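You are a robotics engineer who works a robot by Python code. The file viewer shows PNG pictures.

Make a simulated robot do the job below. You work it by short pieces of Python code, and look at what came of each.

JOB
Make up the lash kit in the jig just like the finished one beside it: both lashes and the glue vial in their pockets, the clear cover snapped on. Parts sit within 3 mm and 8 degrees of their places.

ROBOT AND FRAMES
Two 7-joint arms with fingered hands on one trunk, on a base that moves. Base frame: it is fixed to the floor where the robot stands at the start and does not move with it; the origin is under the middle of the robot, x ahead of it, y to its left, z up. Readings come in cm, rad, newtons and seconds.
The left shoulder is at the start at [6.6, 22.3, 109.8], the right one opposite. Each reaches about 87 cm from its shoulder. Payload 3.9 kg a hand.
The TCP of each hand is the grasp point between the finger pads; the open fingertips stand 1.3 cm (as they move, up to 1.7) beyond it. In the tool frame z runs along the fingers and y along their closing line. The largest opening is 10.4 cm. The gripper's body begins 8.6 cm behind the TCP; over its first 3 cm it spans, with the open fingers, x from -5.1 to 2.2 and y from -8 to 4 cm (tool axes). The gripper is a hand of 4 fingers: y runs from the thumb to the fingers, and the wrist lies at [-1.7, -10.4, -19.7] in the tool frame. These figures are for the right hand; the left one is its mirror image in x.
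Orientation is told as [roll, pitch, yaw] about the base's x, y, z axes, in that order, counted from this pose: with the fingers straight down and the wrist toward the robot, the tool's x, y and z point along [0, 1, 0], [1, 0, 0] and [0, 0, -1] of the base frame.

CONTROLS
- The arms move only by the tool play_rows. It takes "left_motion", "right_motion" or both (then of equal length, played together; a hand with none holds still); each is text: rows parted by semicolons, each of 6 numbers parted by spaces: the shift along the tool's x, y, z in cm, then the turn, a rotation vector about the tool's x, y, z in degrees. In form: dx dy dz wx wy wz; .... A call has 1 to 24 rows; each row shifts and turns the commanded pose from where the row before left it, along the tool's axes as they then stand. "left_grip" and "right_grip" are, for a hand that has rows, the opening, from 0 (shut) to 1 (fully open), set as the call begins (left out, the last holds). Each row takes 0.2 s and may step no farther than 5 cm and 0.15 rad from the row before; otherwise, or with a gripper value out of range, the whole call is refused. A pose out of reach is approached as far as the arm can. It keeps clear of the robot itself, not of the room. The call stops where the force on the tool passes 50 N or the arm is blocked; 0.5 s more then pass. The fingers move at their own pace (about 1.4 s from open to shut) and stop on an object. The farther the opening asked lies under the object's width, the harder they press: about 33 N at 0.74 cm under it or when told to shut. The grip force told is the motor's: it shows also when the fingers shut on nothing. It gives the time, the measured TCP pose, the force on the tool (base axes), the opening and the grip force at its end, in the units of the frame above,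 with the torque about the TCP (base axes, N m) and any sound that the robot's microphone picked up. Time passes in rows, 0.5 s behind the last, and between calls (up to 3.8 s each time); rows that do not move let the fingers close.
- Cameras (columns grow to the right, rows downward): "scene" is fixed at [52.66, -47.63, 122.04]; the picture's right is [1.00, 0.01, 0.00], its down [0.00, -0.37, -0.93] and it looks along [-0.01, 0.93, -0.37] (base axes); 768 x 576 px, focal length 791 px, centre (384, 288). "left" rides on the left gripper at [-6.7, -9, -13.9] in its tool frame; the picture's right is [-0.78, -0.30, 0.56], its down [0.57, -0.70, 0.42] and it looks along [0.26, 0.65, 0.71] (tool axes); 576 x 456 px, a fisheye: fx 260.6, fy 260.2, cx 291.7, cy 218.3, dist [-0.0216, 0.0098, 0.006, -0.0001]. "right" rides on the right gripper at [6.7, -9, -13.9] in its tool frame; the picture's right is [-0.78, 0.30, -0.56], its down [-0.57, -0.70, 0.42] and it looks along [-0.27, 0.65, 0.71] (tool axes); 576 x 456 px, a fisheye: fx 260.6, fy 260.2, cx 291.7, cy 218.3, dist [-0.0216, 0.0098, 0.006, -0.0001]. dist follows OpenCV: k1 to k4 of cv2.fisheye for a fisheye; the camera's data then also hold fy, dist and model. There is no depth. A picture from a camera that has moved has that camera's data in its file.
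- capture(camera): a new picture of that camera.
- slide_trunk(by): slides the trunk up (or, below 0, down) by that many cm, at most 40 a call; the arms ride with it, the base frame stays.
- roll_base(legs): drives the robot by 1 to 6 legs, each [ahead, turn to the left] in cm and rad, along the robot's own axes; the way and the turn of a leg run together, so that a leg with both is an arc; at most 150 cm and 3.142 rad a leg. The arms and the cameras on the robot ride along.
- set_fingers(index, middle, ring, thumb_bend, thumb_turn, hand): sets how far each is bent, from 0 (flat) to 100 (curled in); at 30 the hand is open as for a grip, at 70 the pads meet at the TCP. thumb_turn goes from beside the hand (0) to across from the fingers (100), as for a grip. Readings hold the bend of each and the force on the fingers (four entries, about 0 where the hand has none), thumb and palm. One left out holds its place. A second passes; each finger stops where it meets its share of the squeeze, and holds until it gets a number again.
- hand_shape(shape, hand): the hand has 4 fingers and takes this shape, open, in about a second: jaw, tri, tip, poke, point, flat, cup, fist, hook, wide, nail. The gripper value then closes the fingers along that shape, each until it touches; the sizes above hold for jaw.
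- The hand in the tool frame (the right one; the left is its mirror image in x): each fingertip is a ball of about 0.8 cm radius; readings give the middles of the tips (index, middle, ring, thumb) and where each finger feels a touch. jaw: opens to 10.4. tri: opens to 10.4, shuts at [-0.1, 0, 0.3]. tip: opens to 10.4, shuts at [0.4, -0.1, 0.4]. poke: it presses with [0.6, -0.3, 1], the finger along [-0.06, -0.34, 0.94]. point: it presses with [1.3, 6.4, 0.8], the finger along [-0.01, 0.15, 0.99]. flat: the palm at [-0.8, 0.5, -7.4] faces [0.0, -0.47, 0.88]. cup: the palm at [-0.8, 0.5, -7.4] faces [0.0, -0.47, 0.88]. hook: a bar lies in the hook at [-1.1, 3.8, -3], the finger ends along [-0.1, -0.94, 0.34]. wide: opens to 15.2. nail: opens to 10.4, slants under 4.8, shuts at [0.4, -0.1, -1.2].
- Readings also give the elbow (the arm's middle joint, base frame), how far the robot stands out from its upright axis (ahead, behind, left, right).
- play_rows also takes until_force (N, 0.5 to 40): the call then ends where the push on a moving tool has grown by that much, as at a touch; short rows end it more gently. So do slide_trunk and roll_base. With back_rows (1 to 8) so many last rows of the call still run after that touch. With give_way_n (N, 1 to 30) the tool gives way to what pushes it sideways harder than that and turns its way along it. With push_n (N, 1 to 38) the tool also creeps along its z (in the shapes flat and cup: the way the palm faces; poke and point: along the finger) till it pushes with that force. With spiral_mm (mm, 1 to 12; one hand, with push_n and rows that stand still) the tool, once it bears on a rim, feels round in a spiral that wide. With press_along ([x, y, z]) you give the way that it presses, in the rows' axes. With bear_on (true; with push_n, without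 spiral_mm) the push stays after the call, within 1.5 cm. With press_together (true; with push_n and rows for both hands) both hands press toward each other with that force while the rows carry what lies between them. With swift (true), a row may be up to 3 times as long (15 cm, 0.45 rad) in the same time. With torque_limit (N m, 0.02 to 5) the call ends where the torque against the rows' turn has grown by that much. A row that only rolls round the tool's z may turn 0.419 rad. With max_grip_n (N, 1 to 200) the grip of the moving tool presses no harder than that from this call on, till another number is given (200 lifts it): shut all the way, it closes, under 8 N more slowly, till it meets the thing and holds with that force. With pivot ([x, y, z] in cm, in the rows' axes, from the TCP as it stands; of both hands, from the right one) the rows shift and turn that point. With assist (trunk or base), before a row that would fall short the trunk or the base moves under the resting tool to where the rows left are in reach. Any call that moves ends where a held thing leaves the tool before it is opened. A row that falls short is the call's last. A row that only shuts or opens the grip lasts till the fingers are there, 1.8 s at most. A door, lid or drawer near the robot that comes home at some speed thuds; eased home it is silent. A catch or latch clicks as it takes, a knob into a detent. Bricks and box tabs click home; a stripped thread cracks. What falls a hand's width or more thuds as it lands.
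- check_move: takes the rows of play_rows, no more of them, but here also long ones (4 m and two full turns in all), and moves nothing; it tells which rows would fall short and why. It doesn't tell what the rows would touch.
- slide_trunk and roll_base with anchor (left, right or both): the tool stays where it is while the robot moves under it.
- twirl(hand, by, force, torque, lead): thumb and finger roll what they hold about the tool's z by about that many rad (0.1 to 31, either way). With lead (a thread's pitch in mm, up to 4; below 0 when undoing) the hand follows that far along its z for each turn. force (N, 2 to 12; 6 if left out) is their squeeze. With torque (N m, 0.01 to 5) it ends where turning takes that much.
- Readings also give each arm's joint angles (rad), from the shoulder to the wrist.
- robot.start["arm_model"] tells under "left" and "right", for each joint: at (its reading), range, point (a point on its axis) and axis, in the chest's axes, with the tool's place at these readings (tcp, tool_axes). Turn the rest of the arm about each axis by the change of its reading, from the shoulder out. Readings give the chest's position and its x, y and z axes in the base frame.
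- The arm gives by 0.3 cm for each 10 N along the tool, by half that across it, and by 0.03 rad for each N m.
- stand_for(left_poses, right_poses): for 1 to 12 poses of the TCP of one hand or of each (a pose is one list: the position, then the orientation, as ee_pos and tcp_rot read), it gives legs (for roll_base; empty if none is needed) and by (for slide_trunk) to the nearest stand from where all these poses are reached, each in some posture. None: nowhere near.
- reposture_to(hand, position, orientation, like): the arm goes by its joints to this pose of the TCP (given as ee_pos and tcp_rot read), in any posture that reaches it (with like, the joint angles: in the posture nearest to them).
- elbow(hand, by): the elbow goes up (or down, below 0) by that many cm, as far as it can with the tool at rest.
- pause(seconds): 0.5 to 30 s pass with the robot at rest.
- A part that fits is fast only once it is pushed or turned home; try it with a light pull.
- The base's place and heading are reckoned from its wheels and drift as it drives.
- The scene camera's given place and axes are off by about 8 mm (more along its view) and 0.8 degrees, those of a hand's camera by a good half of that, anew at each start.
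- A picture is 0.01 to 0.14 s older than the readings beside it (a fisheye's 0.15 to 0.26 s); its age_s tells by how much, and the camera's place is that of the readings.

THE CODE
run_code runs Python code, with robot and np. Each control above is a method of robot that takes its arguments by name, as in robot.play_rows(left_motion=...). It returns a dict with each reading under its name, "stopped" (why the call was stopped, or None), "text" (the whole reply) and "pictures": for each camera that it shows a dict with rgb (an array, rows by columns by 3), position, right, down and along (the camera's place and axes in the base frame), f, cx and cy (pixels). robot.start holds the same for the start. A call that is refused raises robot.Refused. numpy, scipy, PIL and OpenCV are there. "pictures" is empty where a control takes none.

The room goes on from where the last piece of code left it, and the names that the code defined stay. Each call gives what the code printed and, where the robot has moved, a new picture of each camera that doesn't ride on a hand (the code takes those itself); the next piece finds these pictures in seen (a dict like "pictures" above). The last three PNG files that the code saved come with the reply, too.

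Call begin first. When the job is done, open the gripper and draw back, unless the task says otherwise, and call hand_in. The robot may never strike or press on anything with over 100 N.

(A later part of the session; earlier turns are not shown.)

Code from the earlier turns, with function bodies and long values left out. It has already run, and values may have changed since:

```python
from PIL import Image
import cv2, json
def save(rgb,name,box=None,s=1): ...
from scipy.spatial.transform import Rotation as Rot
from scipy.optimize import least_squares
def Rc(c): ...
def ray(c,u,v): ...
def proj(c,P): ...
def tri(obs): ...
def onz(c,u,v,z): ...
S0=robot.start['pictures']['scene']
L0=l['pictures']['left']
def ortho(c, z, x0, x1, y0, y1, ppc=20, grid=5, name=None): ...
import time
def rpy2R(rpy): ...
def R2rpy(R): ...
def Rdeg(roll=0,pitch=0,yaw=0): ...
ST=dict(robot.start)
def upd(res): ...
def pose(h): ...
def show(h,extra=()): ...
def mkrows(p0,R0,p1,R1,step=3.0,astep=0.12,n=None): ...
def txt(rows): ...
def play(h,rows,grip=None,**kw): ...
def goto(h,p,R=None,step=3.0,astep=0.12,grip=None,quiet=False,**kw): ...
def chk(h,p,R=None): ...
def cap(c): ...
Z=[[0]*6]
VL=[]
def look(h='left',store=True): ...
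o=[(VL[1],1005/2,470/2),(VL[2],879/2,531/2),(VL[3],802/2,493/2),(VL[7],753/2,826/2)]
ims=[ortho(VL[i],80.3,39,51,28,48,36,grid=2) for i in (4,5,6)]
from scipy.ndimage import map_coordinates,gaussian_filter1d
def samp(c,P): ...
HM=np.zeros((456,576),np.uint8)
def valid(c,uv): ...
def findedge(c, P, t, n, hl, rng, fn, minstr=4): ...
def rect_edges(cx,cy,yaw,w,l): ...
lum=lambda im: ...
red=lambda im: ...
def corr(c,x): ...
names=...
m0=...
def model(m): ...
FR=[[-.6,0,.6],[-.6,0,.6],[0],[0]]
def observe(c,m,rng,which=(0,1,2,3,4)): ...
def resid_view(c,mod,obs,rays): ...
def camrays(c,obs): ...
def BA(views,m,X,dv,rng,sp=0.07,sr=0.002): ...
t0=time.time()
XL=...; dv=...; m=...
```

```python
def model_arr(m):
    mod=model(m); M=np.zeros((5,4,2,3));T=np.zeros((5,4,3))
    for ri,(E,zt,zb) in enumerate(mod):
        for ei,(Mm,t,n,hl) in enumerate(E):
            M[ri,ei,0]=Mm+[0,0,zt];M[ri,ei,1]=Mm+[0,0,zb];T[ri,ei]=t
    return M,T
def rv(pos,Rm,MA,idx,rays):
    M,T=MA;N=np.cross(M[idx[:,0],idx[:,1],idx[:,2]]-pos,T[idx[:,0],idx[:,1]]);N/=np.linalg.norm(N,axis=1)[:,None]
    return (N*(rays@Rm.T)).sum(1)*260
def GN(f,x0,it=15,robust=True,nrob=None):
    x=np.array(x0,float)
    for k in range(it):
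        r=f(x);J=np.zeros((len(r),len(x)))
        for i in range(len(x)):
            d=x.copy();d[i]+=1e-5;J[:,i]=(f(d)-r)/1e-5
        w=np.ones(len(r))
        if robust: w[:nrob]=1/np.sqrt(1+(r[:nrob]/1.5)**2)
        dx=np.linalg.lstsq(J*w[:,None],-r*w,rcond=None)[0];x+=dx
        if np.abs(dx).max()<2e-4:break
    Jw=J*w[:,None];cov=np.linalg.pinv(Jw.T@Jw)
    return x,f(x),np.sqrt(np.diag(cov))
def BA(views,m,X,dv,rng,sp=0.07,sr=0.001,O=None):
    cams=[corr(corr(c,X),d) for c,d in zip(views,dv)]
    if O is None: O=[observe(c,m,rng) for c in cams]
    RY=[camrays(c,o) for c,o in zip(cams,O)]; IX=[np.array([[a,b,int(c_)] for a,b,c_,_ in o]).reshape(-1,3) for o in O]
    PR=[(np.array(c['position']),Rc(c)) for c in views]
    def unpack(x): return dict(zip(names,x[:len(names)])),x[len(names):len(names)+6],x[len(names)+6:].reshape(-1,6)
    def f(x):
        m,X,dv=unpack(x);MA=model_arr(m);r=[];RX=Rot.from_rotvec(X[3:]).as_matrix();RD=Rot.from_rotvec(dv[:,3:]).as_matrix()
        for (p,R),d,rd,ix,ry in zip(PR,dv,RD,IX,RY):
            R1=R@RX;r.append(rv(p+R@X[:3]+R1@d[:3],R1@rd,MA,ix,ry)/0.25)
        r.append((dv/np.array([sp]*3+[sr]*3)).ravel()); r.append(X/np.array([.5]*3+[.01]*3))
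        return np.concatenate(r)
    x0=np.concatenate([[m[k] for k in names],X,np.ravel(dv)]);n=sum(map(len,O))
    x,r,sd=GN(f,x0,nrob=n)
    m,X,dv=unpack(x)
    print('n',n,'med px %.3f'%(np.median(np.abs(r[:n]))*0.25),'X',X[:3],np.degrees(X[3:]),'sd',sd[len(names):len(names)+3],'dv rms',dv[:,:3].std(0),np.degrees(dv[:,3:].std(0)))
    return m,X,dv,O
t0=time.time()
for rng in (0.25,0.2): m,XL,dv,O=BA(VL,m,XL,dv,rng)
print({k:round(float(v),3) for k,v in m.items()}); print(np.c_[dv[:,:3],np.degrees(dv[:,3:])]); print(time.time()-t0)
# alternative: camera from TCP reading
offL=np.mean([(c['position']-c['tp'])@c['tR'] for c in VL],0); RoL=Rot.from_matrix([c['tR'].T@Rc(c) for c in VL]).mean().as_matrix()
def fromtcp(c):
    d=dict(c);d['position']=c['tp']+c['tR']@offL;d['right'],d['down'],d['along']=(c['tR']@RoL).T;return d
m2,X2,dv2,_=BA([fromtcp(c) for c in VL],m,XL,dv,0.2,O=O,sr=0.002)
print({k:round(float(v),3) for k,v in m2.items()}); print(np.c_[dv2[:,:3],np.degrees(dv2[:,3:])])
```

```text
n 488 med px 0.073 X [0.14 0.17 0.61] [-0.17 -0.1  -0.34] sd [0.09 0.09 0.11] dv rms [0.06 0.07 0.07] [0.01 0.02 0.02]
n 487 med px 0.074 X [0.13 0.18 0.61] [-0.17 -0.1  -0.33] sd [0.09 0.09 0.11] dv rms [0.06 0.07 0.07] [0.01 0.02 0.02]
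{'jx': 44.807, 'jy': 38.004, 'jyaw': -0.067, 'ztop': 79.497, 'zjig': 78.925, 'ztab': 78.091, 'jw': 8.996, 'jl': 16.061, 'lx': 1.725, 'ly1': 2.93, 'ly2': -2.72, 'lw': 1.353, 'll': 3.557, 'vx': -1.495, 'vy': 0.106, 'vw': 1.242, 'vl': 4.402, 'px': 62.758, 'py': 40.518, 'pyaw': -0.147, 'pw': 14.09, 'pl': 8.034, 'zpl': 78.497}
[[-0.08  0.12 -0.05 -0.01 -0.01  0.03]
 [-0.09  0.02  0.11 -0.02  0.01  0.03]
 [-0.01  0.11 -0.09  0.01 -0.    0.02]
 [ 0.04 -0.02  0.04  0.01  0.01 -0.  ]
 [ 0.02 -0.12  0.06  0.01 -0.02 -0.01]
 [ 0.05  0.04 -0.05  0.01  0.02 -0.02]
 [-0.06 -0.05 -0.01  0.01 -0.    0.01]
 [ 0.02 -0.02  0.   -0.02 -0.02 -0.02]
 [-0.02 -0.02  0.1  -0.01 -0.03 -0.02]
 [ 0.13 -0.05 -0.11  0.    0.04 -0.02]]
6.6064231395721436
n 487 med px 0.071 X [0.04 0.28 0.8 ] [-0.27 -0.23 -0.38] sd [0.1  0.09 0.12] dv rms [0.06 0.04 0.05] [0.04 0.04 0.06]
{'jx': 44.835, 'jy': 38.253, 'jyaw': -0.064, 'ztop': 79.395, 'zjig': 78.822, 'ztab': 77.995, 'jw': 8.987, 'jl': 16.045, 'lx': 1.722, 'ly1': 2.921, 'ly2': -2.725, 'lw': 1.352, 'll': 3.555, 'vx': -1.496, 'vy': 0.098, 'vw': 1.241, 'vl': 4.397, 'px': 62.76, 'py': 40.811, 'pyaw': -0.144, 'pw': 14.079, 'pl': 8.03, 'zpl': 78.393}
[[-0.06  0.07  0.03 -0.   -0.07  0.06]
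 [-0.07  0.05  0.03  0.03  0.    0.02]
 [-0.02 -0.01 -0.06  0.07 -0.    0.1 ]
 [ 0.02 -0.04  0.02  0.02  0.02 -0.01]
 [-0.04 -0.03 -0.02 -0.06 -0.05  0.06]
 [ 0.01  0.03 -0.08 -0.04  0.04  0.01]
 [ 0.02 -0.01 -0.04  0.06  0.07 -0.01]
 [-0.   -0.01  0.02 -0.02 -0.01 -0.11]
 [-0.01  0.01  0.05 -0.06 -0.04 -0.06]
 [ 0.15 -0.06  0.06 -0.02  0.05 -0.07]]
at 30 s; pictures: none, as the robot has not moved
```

```python
goto('left',(53.5,50,84),Rdeg(0,0,0))
goto('left',(53.5,50,80.6),Rdeg(0,0,0)); c=look()
res=play('left',[[0,0,0.15,0,0,0]]*18,until_force=2.5); show('left',['fingertips','finger forces']); print(res['text'])
c=look(); show('left',['fingertips','finger forces','mean force'])
def drawtips(c,X,name,box=(240,200,360,330),s=8):
    cc=corr(c,X); im=Image.fromarray(np.asarray(c['rgb']).astype(np.uint8)).crop(box).resize(((box[2]-box[0])*s,(box[3]-box[1])*s),Image.BICUBIC)
    im=np.array(im); im=np.clip(255*(im/255.)**0.6,0,255).astype(np.uint8)
    for i in (0,3):
        P=c['tp']+c['tR']@np.array(c['tips'][i]); d=P-cc['position'];d/=np.linalg.norm(d);a=np.cross(d,[0,0,1]);a/=np.linalg.norm(a);b=np.cross(d,a)
        th=np.linspace(0,6.28,40);uv=proj(cc,P+0.8*(np.outer(np.cos(th),a)+np.outer(np.sin(th),b)))
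        for q in (uv+0.5-np.array(box[:2]))*s: cv2.circle(im,(int(q[0]),int(q[1])),1,(0,255,0),-1)
    Image.fromarray(im).save(name)
drawtips(c,XL,'a.png')
sc=cap('scene'); save(sc['rgb'],'b.png',(330,220,470,340),7)
goto('left',(53.5,50,84))
```

```text
left t 31.0 pos [53.17, 49.81, 83.99] rot [0.2 0.1 0.1] F [0.2, -0.8, -0.6] w 2.16 gf 0.0 stop None
left t 31.8 pos [53.63, 49.83, 80.69] rot [-0.4  0.1  0.1] F [-0.2, -0.1, -0.2] w 2.16 gf 0.0 stop None
left t 35.5 pos [53.71, 49.92, 79.34] rot [-0.4  0.1  0.1] F [-0.2, -0.4, 1.2] w 2.17 gf 0.1 stop stopped in row 13 (left hand): the force on the tool changed by as much as was asked; the commanded pose now lies on the row's line, as far along as the tool got
    fingertips [[-0.78, 1.94, 0.37], [1.15, -0.36, -4.61], [2.99, -0.73, -5.48], [-0.03, -2.07, 0.25]]
    finger forces [0.9, 0.1, 0.0, 0.0, 0.1, 0.1]
time_s: 35.5
left_ee_pos: [53.71, 49.92, 79.34]
left_tcp_rot: [-0.007, 0.002, 0.001]
left_wrist_force: [-0.2, -0.4, 1.2]
left_wrist_torque: [0.02, -0.01, 0.0]
left_width: 2.17
left_gripper_force: 0.1
left_shape: tip
left_bend: [61.0, 93.0, 95.0, 62.0, 100.0]
left_finger forces: [0.9, 0.1, 0.0, 0.0, 0.1, 0.1]
left_fingertips: [[-0.78, 1.94, 0.37], [1.15, -0.36, -4.61], [2.99, -0.73, -5.48], [-0.03, -2.07, 0.25]]
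left_touch: [[-1.3, 1.93, 1.36], -, -, -]
left_joint angles: [-0.084, 1.129, 0.051, 1.803, 1.025, -1.002, 0.197]
left_elbow: [8.34, 48.63, 97.37]
right_ee_pos: [50.46, 0.39, 110.51]
right_tcp_rot: [0.0, 0.0, 0.001]
right_wrist_force: [0.0, 0.1, 0.7]
right_wrist_torque: [-0.02, 0.03, 0.0]
right_width: 2.37
right_gripper_force: 0.0
right_shape: nail
right_bend: [72.0, 93.0, 95.0, 50.0, 100.0]
right_finger forces: [0.1, 0.0, 0.0, 0.0, 0.0, 0.0]
right_fingertips: [[0.92, 1.76, -1.22], [-1.19, -0.35, -4.5], [-2.94, -0.71, -5.44], [0.12, -1.97, -1.3]]
right_joint angles: [1.691, 0.892, -0.955, 1.745, -1.845, 1.709, -1.983]
right_elbow: [33.97, -33.86, 120.97]
left joints allow a turn about the tool's z of: [2.269, -1.745]
trunk travel left (down, up): [-55.1, 38.9]
robot x, y, heading: [-0.39, -0.21, -0.002]
stands out: [58.2, 23.5, 55.7, 40.7]
chest position: [-0.05, -0.13, 109.79]
chest axes: [[1.0, 0.0, 0.0], [0.0, 1.0, 0.0], [0.0, 0.0, 1.0]]
stopped in row 13 (left hand): the force on the tool changed by as much as was asked; the commanded pose now lies on the row's line, as far along as the tool got
left t 36.0 pos [53.71, 49.94, 79.3] rot [-0.4  0.1  0.1] F [0.2, -0.3, 0.6] w 2.42 gf 0.1 stop None
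    fingertips [[-0.81, 1.81, 0.39], [1.15, -0.36, -4.61], [2.99, -0.73, -5.48], [-0.03, -2.07, 0.25]]
    finger forces [0.1, 0.0, 0.1, 0.0, 0.8, 0.1]
    mean force [0.27, -0.38, 0.74]
left t 36.8 pos [53.28, 50.07, 83.84] rot [-0.2  0.2  0.1] F [0.3, 0.1, -1.1] w 2.15 gf 0.1 stop None
at 37 s; pictures: scene, a.png, b.png
```

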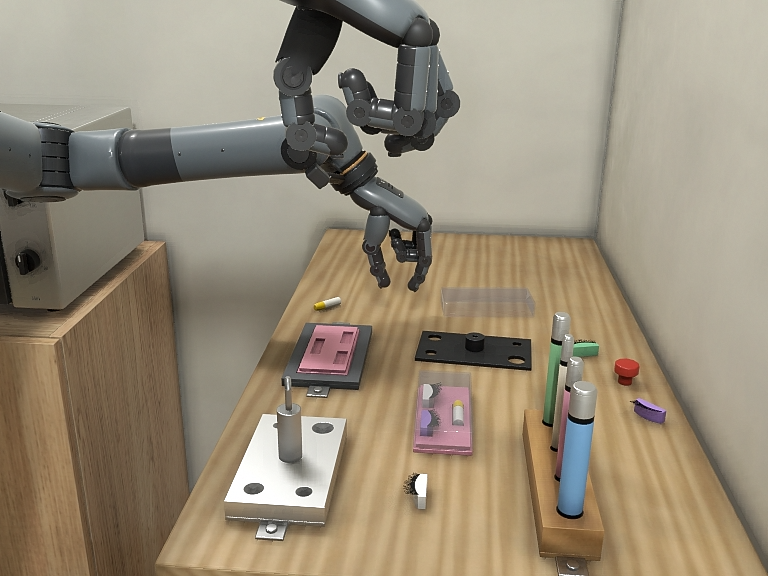

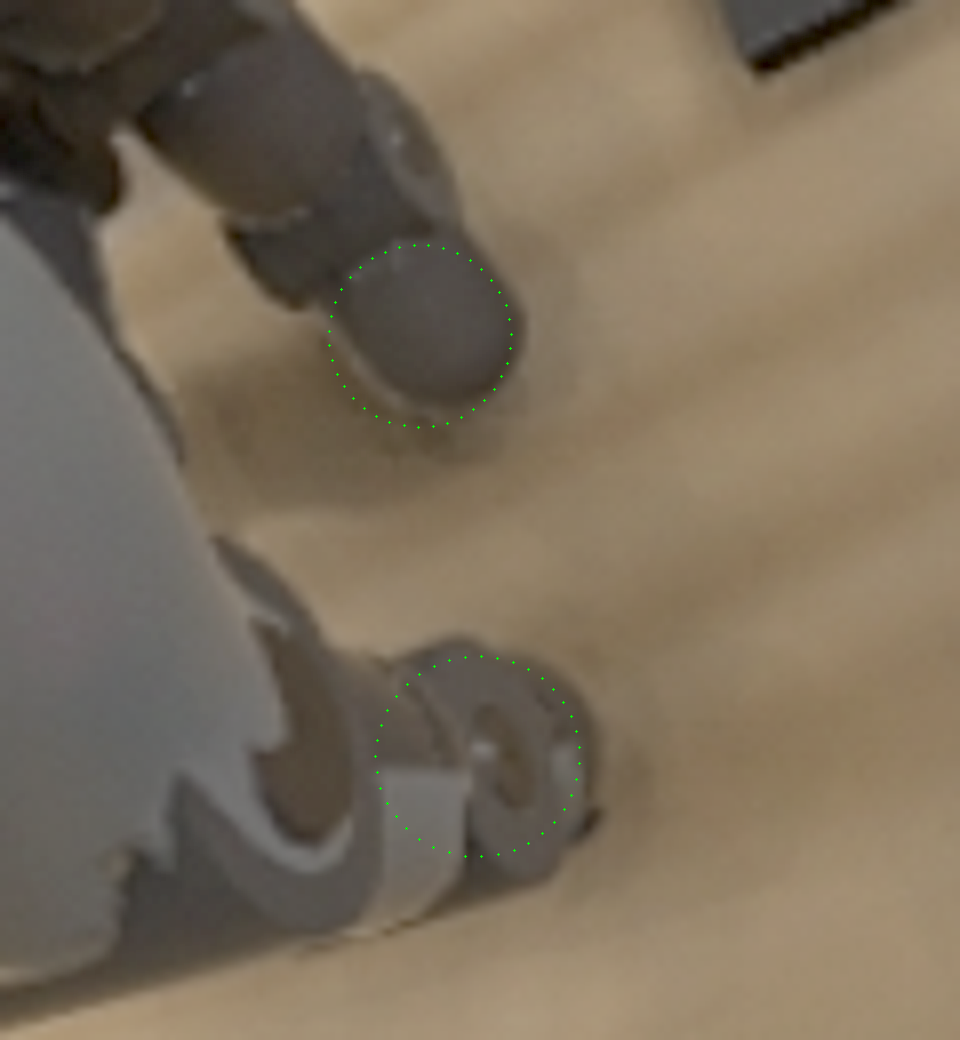

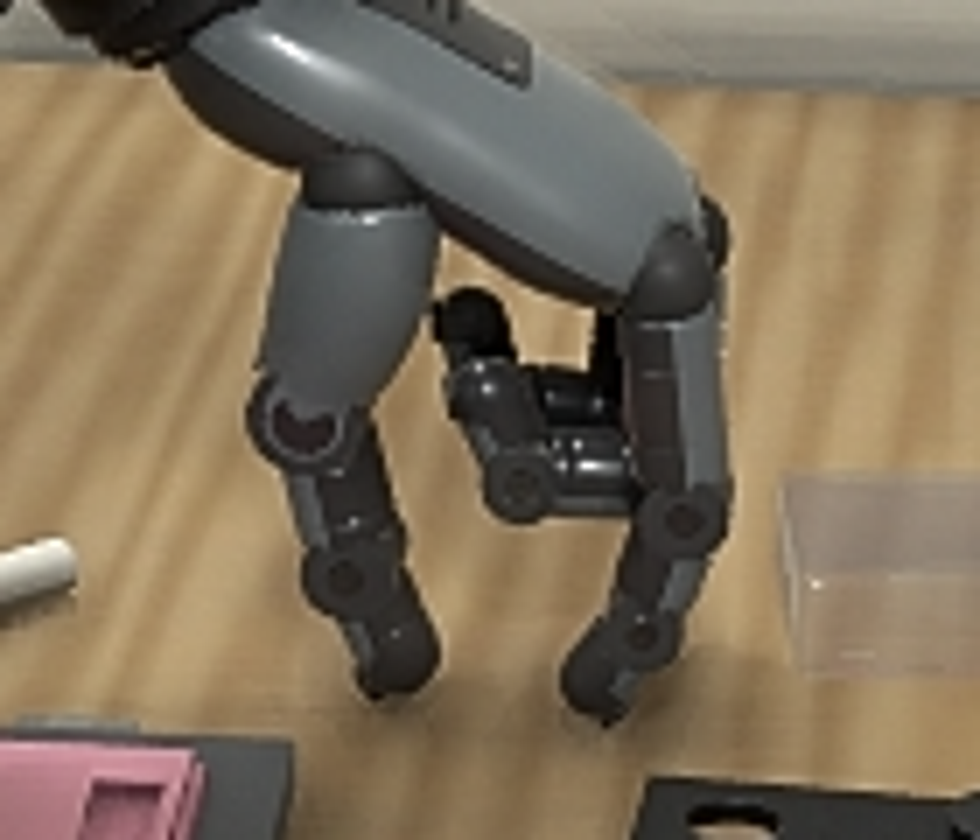

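```python
ZT=78.07
print(chk('right',(42,-18,110)))
goto('right',(42,-18,110)); print(ST['right_elbow'])
goto('left',(53.5,42,90),Rdeg())
for p,R in [((54,20,90),Rdeg()),((54,12,88),Rdeg()),((55.3,10.5,80),Rdeg(0,0,-10)),((55.3,10.5,80),Rdeg(0,0,10))]:
    print(p,chk('left',p,R).split('\n')[0])
show('left',['joint angles','elbow'])
```

```text
every row is in reach
right fingertips at the last pose, as now bent (base frame): [[43.8, -17.2, 111.2], [41.7, -19.2, 114.5], [41.3, -21.1, 115.4], [40.0, -18.0, 111.3]]
right t 38.6 pos [41.81, -17.95, 109.99] rot [ 0.1 -0.2  0.2] F [0.0, -0.4, 0.0] w 2.37 gf 0.0 stop None
[15.66, -48.72, 120.35]
left t 39.8 pos [53.64, 41.93, 90.08] rot [-0.1 -0.1  0.2] F [0.2, -0.5, 0.5] w 2.15 gf 0.1 stop None
(54, 20, 90) every row is in reach
(54, 12, 88) every row is in reach
(55.3, 10.5, 80) every row is in reach
(55.3, 10.5, 80) every row is in reach
left t 39.8 pos [53.64, 41.93, 90.08] rot [-0.1 -0.1  0.2] F [0.2, -0.5, 0.5] w 2.15 gf 0.1 stop None
    joint angles [-0.007, 1.234, 0.112, 2.068, 1.038, -1.234, 0.461]
    elbow [9.79, 49.58, 100.46]
at 40 s; pictures: scene
```

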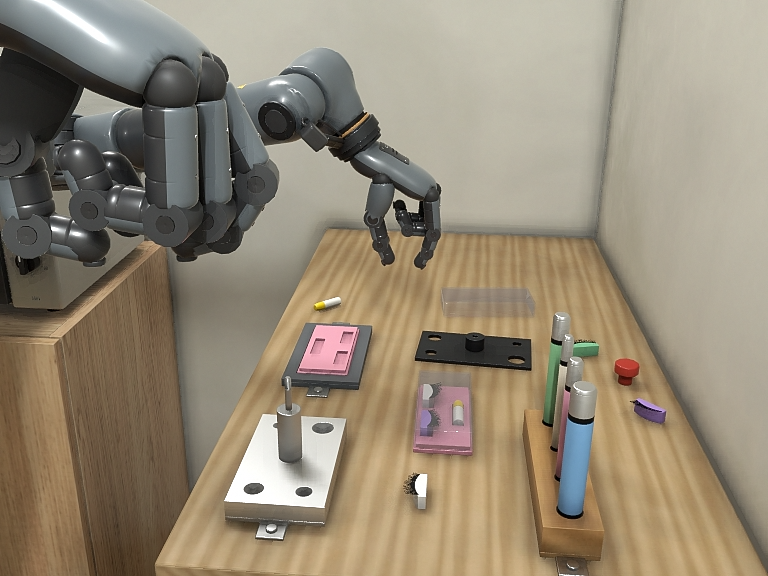

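```python
print('pin top',tri([(S0,288,377),(corr(L0,XL),1034/2,258/2),(corr(VL[3],XL),1017/2,58/2)]))
goto('right',(36,-24,114))
goto('left',(57,28,87),Rdeg(0,0,0)); c=look(); save(c['rgb'],'a.png',s=2); print(ST['left_elbow'])
goto('left',(55,16,86.5),Rdeg(0,0,0)); c=look(); save(c['rgb'],'b.png',s=2); print(ST['left_elbow'])
```

```text
pin top (array([43.14, 14.04, 88.76]), [0.28, 0.17, 0.14])
right t 41.1 pos [36.08, -24.22, 114.05] rot [ 0.  -0.2  0. ] F [0.0, -0.2, 0.5] w 2.37 gf 0.1 stop None
left t 42.5 pos [57.04, 27.91, 86.99] rot [ 0.2  0.2 -0.1] F [-0.2, -0.6, 0.3] w 2.15 gf 0.0 stop None
[17.39, 46.46, 97.59]
left t 44.3 pos [54.85, 15.97, 86.48] rot [ 0.2  0.1 -0.1] F [0.2, 0.7, 1.2] w 2.15 gf 0.1 stop None
[22.17, 42.26, 94.36]
at 45 s; pictures: scene, a.png, b.png
```

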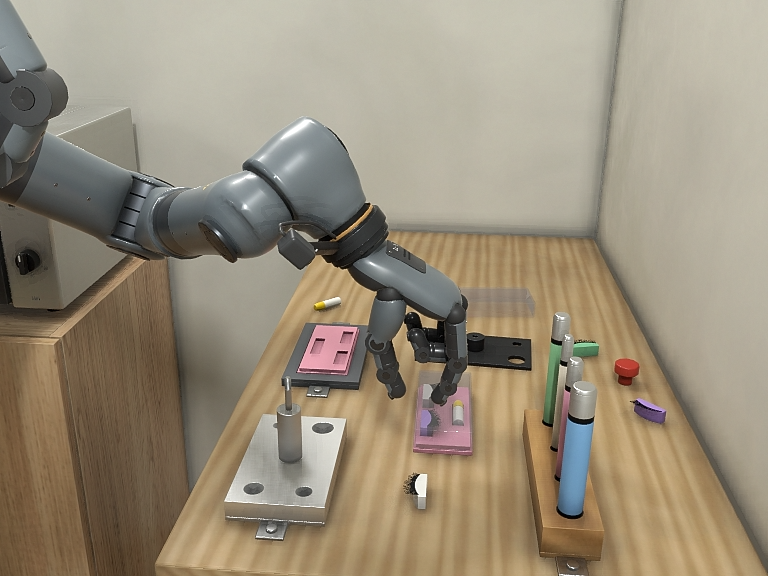

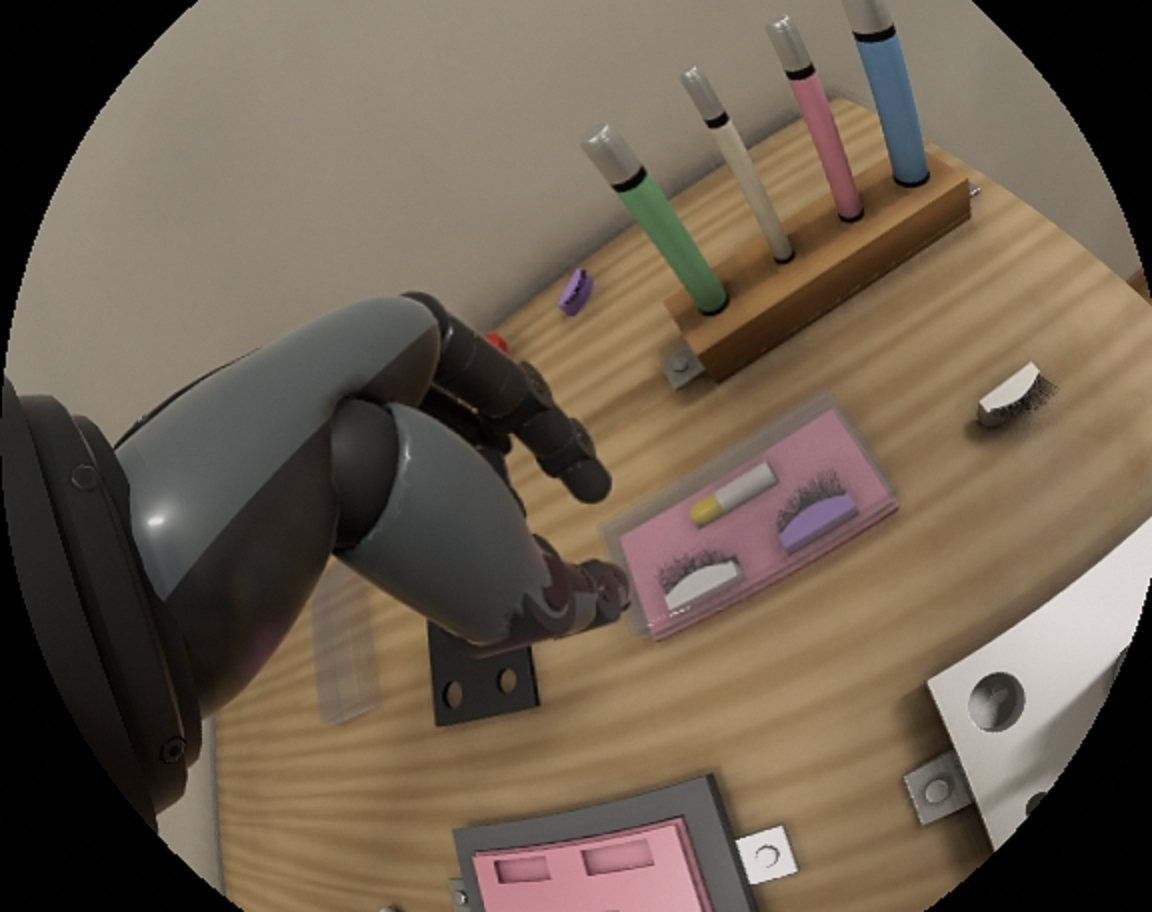

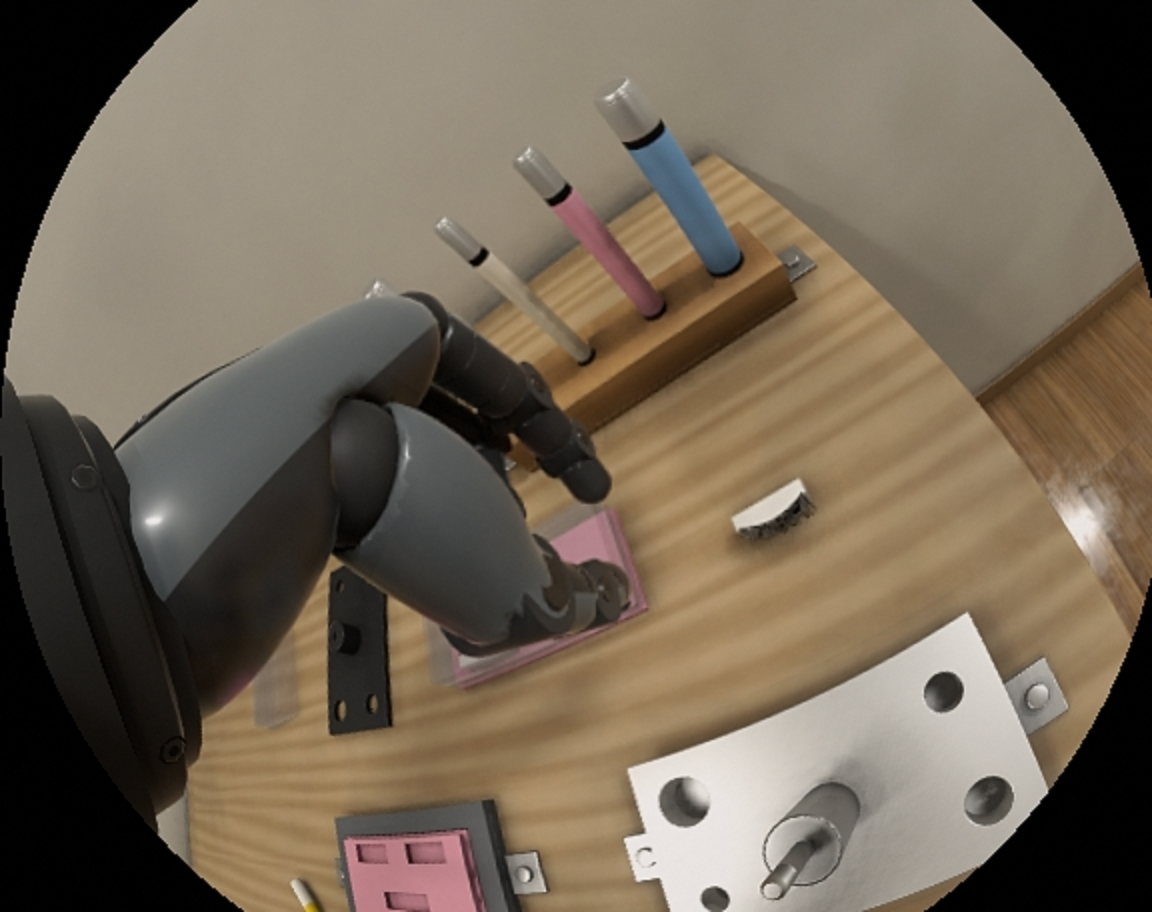

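```python
def zoom(c,P,half=25,s=12,gam=1.0,marks=None,lines=None):
    u,v=proj(c,np.array(P,float)); u0,v0=int(round(u))-half,int(round(v))-half
    im=Image.fromarray(np.asarray(c['rgb']).astype(np.uint8)).crop((u0,v0,u0+2*half,v0+2*half)).resize((2*half*s,2*half*s),Image.BICUBIC)
    im=np.array(im)
    if gam!=1: im=np.clip(255*(im/255.)**gam,0,255).astype(np.uint8)
    im=np.ascontiguousarray(im)
    for k in range(u0,u0+2*half):
        if k%5==0:
            x=int((k-u0+.5)*s); cv2.line(im,(x,0),(x,8 if k%10 else 14),(0,255,255),1)
            if k%10==0: cv2.putText(im,str(k),(x-14,28),0,0.45,(0,255,255),1)
    for k in range(v0,v0+2*half):
        if k%5==0:
            y=int((k-v0+.5)*s); cv2.line(im,(0,y),(8 if k%10 else 14,y),(0,255,255),1)
            if k%10==0: cv2.putText(im,str(k),(16,y+4),0,0.45,(0,255,255),1)
    for L,col in (lines or []):
        L=np.array(L,float); q=(proj(c,L)+0.5-[u0,v0])*s
        cv2.polylines(im,[np.round(q*16).astype(np.int32)],False,col,1,cv2.LINE_AA,4)
    return im
def sheet(ims,name,cols=2):
    h=max(i.shape[0] for i in ims);w=max(i.shape[1] for i in ims);rows=(len(ims)+cols-1)//cols
    o=np.zeros((rows*h,cols*w,3),np.uint8)
    for k,i in enumerate(ims): o[(k//cols)*h:(k//cols)*h+i.shape[0],(k%cols)*w:(k%cols)*w+i.shape[1]]=i
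    Image.fromarray(o).save(name)
S0=dict(S0);S0['cam']='scene'
CL=lambda c:corr(c,XL)
Pw=(55.3,10.3,79)
sheet([zoom(CL(VL[-1]),Pw,30,10),zoom(CL(VL[-2]),Pw,30,10),zoom(CL(VL[3]),Pw,30,10),zoom(S0,(55.3,10.3,79.5),30,10)],'a.png')
save(S0['rgb'],'b.png',(400,365,490,465),10)
save(VL[2]['rgb'],'c.png',(415,85,576,185),8)
```

```text
at 45 s; pictures: a.png, b.png, c.png
```

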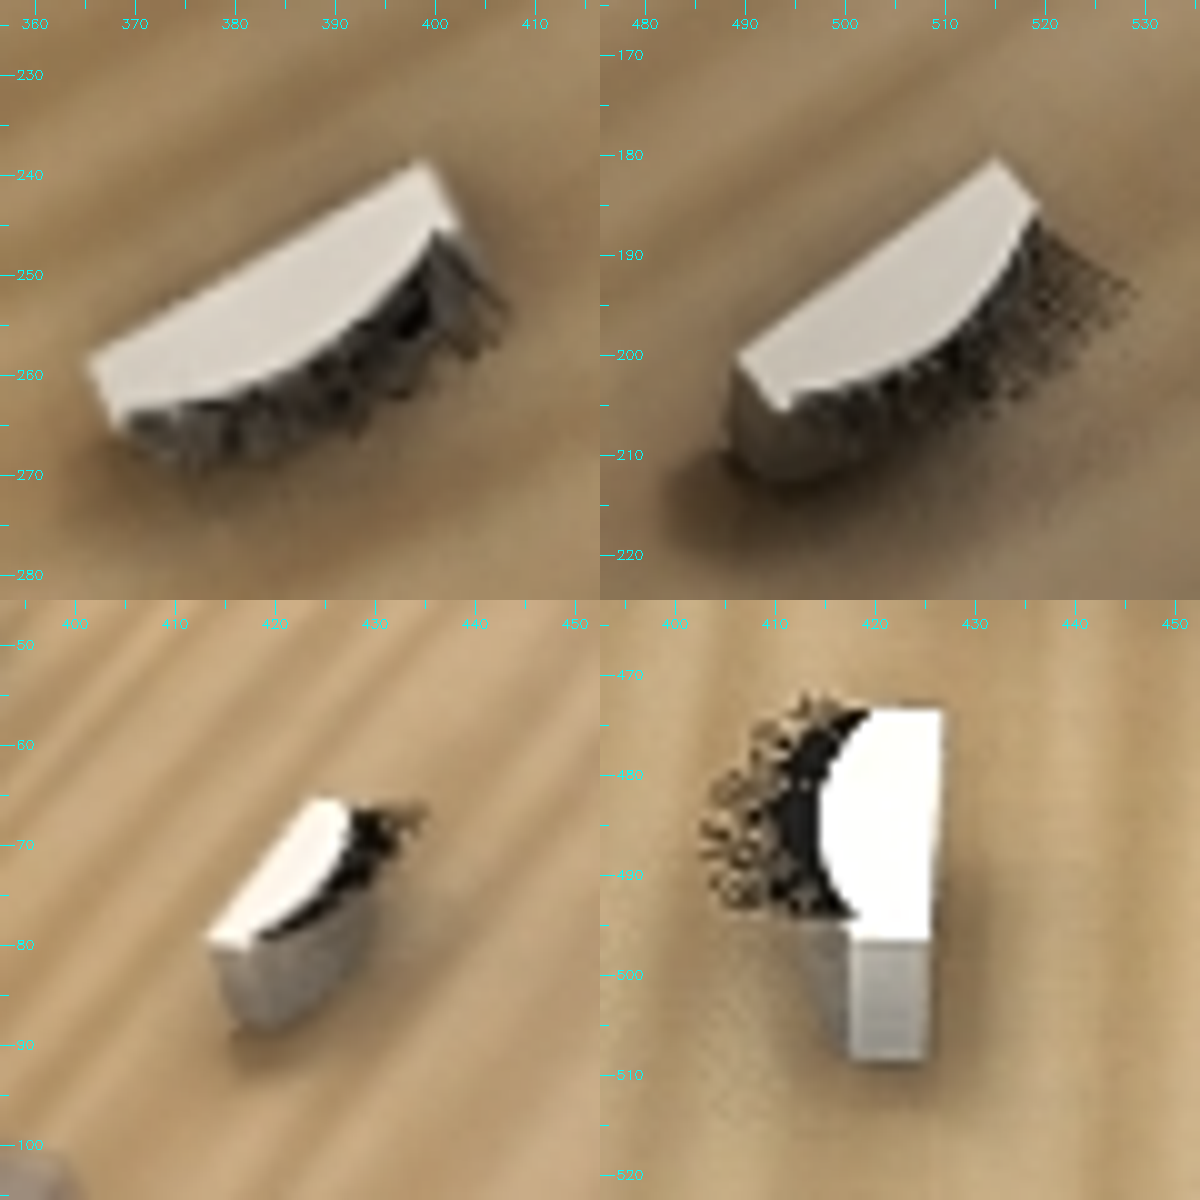

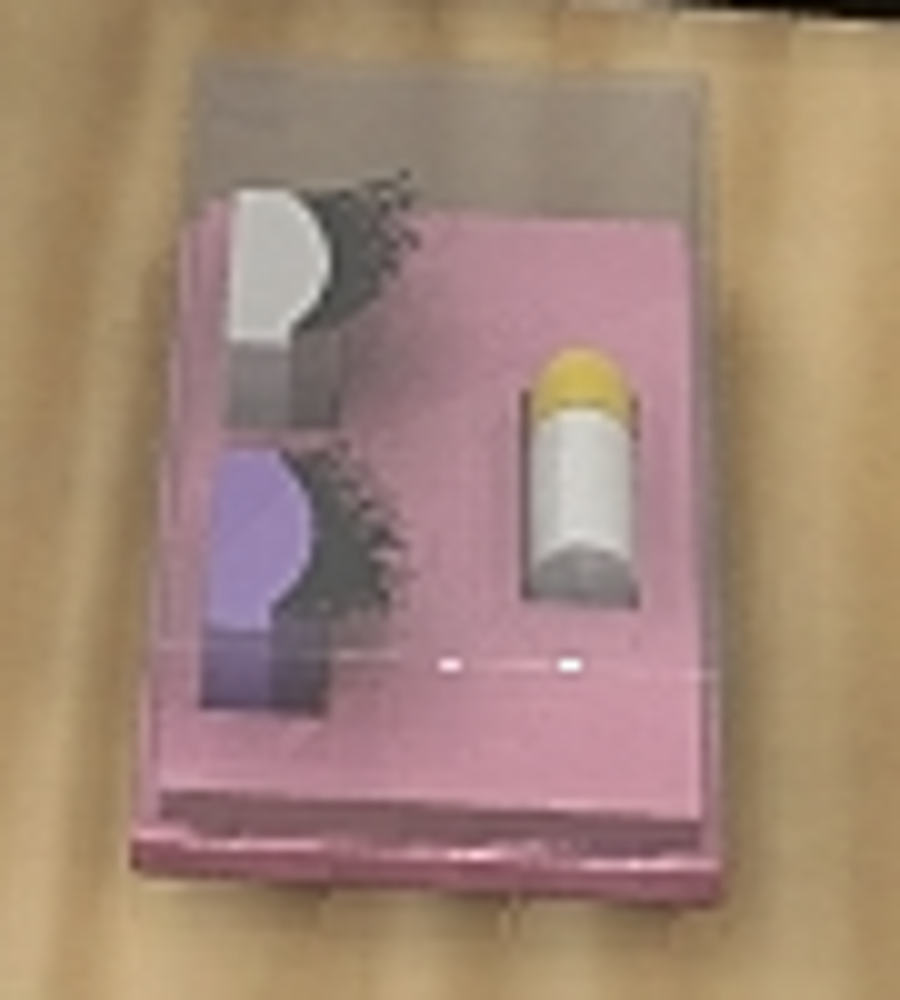

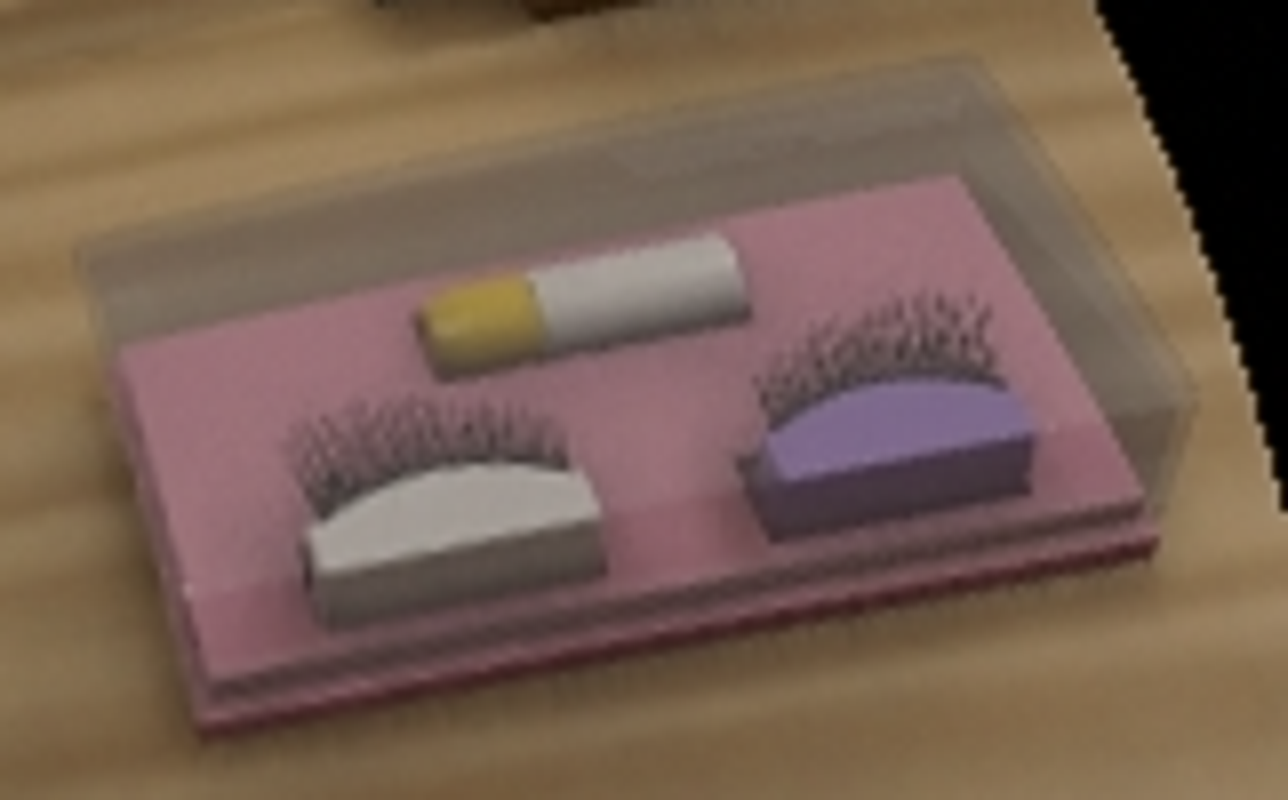

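```python
A,B,C=CL(VL[-1]),CL(VL[-2]),CL(VL[3])
print('back -y',tri([(A,399.2,238.2),(B,515.2,180),(C,423.7,65.2)]))
print('back +y',tri([(A,364.8,258.7),(B,489,200),(C,412.8,79.3)]))
print('front +y',tri([(A,368.3,266),(B,493.6,205.7),(C,417.2,80.5)]))
print('front -y',tri([(A,402.6,245.2),(B,519.6,185)]))
a=onz(S0,425,508.6,ZT);print('S0 bottom',a,onz(S0,417.5,508.4,ZT))
o,d=ray(S0,425.5,496.6);print('S0 top',o+d*(a[1]-o[1])/d[1])
# calibrate scene camera on the jig + plate
def pnp(c,m,rngs=(0.6,0.3,0.2),sp=0.3,sr=0.005,which=(0,1,2,3,4),x0=None,verbose=True):
    x=np.zeros(6) if x0 is None else np.array(x0);MA=model_arr(m)
    for rng in rngs:
        cc=corr(c,x);o=observe(cc,m,rng,which)
        if len(o)<6: print('few obs',len(o)); return corr(c,x),x
        ry=camrays(cc,o);ix=np.array([[a,b,int(k)] for a,b,k,_ in o])
        def f(x):
            cc=corr(c,x);return np.r_[rv(cc['position'],Rc(cc),MA,ix,ry)*c['f']/260/0.25,x/np.array([sp]*3+[sr]*3)]
        x,r,sd=GN(f,x,nrob=len(o))
    if verbose: print('pnp n',len(o),'med px %.2f'%(np.median(np.abs(r[:len(o)]))*.25),'x',x[:3],np.degrees(x[3:]))
    return corr(c,x),x
def rectline(cx,cy,yaw,w,l,z):
    ex=np.array([np.cos(yaw),np.sin(yaw),0]);ey=np.array([-np.sin(yaw),np.cos(yaw),0]);C=np.array([cx,cy,z])
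    K=[C+a*ex*w/2+b*ey*l/2 for a,b in((1,1),(1,-1),(-1,-1),(-1,1),(1,1))]
    return np.concatenate([np.linspace(K[i],K[i+1],8) for i in range(4)])
def J(a,b,z=0):
    cs,sn=np.cos(m['jyaw']),np.sin(m['jyaw']);return np.array([m['jx']+cs*a-sn*b,m['jy']+sn*a+cs*b,z])
def jiglines(col=(0,255,0)):
    return [(rectline(*J(m['lx'],m['ly1'])[:2],m['jyaw'],m['lw'],m['ll'],m['ztop']),col),(rectline(*J(m['lx'],m['ly2'])[:2],m['jyaw'],m['lw'],m['ll'],m['ztop']),col),(rectline(*J(m['vx'],m['vy'])[:2],m['jyaw'],m['vw'],m['vl'],m['ztop']),col),(rectline(m['jx'],m['jy'],m['jyaw'],m['jw'],m['jl'],m['zjig']),col)]
# point-based first guess
Ps=[J(-m['jw']/2,-m['jl']/2,m['zjig']),J(m['jw']/2,-m['jl']/2,m['zjig']),J(m['jw']/2,m['jl']/2,m['zjig']),J(-m['jw']/2,m['jl']/2,m['zjig'])]
us=[(281,378),(359.2,381.7),(371.8,325.3),(305,322.3)]
for oo,u in [([(A,399.2,238.2),(B,515.2,180),(C,423.7,65.2)],(425.5,496.6)),([(A,364.8,258.7),(B,489,200),(C,412.8,79.3)],(426.7,473.4))]:
    Ps.append(tri(oo)[0]);us.append(u)
x,r,_=GN(lambda x:np.r_[(proj(corr(S0,x),np.array(Ps))-np.array(us)).ravel()/0.7,x/np.array([.8]*3+[.014]*3)],np.zeros(6),robust=False);print(x,r)
SC,XS=pnp(S0,m,(0.4,0.3),0.8,0.014,x0=x)
CS=lambda c:corr(dict(c,cam='scene'),XS)
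sheet([zoom(SC,J(0,0,79.5),55,10,lines=jiglines())],'a.png',1)
a=onz(SC,425,508.6,ZT);print('SC bottom',a,onz(SC,417.5,508.4,ZT))
o,d=ray(SC,425.5,496.6);print('SC top',o+d*(a[1]-o[1])/d[1])
```

```text
back -y (array([55.55,  8.78, 79.61]), [0.06, 0.05, 0.04])
back +y (array([55.75, 12.19, 79.69]), [0.06, 0.04, 0.04])
front +y (array([55.07, 12.24, 79.63]), [0.11, 0.05, 0.06])
front -y (array([54.92,  8.83, 79.48]), [0.08, 0.08])
S0 bottom [55.53  9.94 78.07] [54.87  9.96 78.07]
S0 top [55.55  9.94 79.34]
[-0.76  0.09 -0.89 -0.    0.   -0.02] [-1.58  1.61 -0.23  3.41  1.7  -0.9   0.05 -2.17  0.23 -0.52 -0.07 -1.39 -0.95  0.11 -1.12 -0.28  0.31 -1.71]
pnp n 68 med px 0.16 x [ 0.1   0.6  -1.54] [ 0.12 -0.16 -0.91]
SC bottom [55.78  8.66 78.07] [55.11  8.66 78.07]
SC top [55.78  8.66 79.35]
at 45 s; pictures: a.png
```

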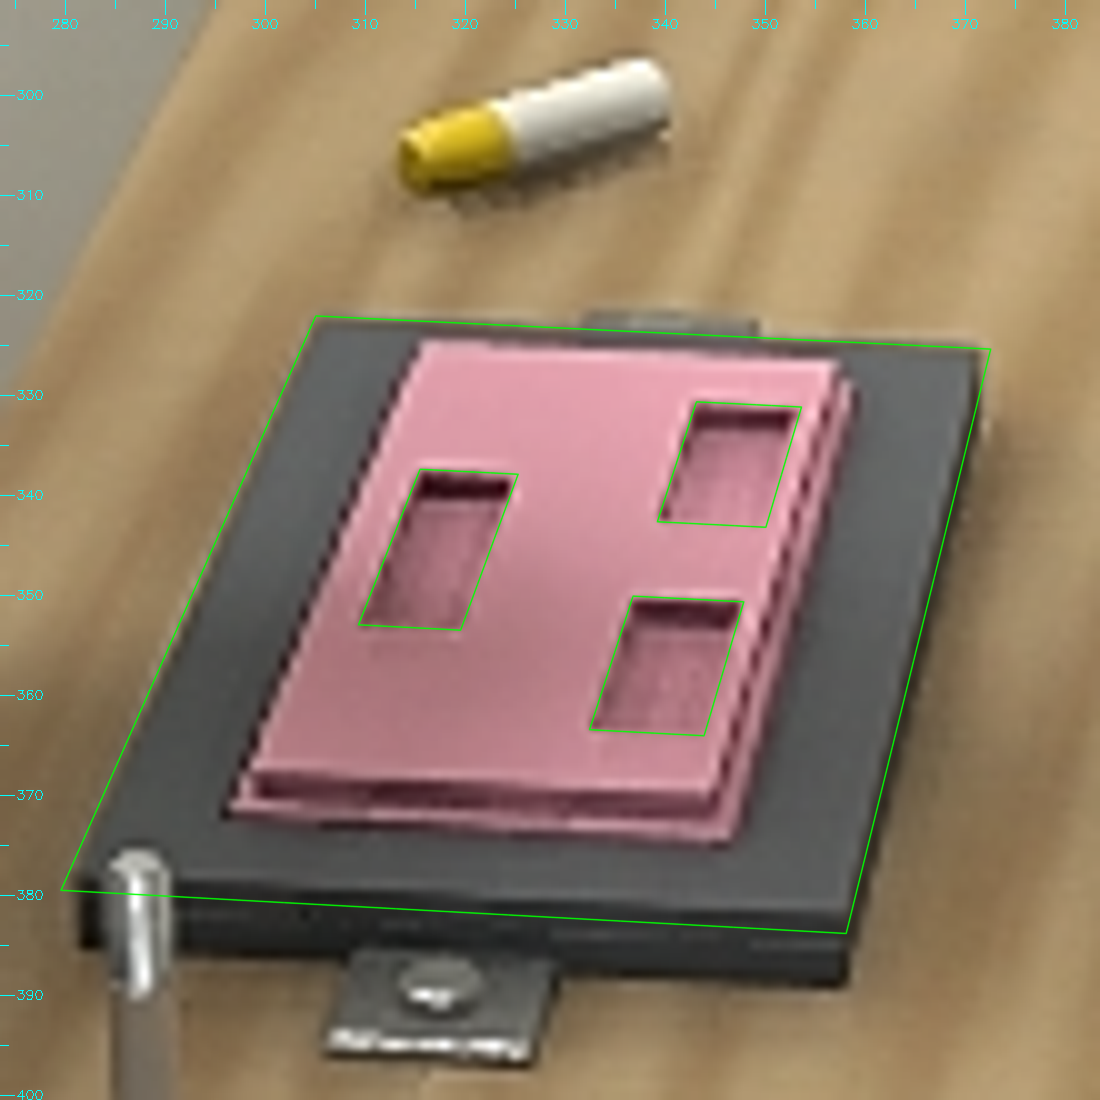

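```python
def tcam(c,X=None,off=None):
    # camera placed from TCP reading with calibrated mount
    return corr(fromtcp(c),X2 if X is None else X)
rec=[]
for g in (0.16,0.11,0.07):
    play('left',Z,grip=g); c=look(store=False); show('left',['fingertips','bend']); rec.append(c)
def circ(cc,P,r=0.8):
    d=P-cc['position'];d/=np.linalg.norm(d);a=np.cross(d,[0,0,1]);a/=np.linalg.norm(a);b=np.cross(d,a);th=np.linspace(0,6.29,40)
    return P+r*(np.outer(np.cos(th),a)+np.outer(np.sin(th),b))
def tipsW(c): return [c['tp']+c['tR']@np.array(c['tips'][i]) for i in (0,3)]
ims=[]
for X in (XL,X2):
  for c in rec[1:]:
    cc=tcam(c,X); T=tipsW(c)
    ims.append(zoom(cc,(T[0]+T[1])/2,40,7,0.6,lines=[(circ(cc,t),(0,255,0)) for t in T]))
sheet(ims,'a.png')
sc=CS(cap('scene')); sheet([zoom(sc,(T[0]+T[1])/2,40,10,0.7,lines=[(circ(sc,t),(0,255,0)) for t in T])],'b.png',1)
```

```text
left t 46.1 pos [54.81, 16.11, 86.34] rot [ 0.1  0.1 -0.1] F [-0.6, 0.3, 0.4] w 1.89 gf 0.1 stop None
    fingertips [[-0.78, 1.48, 0.34], [1.16, -0.49, -4.47], [2.99, -0.73, -5.48], [0.02, -1.7, 0.19]]
    bend [64.0, 93.0, 95.0, 63.0, 100.0]
left t 47.7 pos [54.81, 16.11, 86.34] rot [ 0.1  0.1 -0.1] F [0.0, 0.0, 0.5] w 1.27 gf 0.1 stop None
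    fingertips [[-0.79, 1.21, 0.43], [1.02, -0.38, -4.55], [2.99, -0.73, -5.48], [0.06, -1.48, 0.16]]
    bend [66.0, 93.0, 95.0, 65.0, 100.0]
left t 49.1 pos [54.81, 16.11, 86.34] rot [ 0.1  0.1 -0.1] F [-0.3, -0.5, 0.1] w 0.74 gf 0.1 stop None
    fingertips [[-0.86, 0.99, 0.4], [1.08, -0.3, -4.56], [3.03, -0.73, -5.48], [-0.05, -1.22, 0.32]]
    bend [68.0, 93.0, 95.0, 67.0, 100.0]
at 49 s; pictures: scene, a.png, b.png
```

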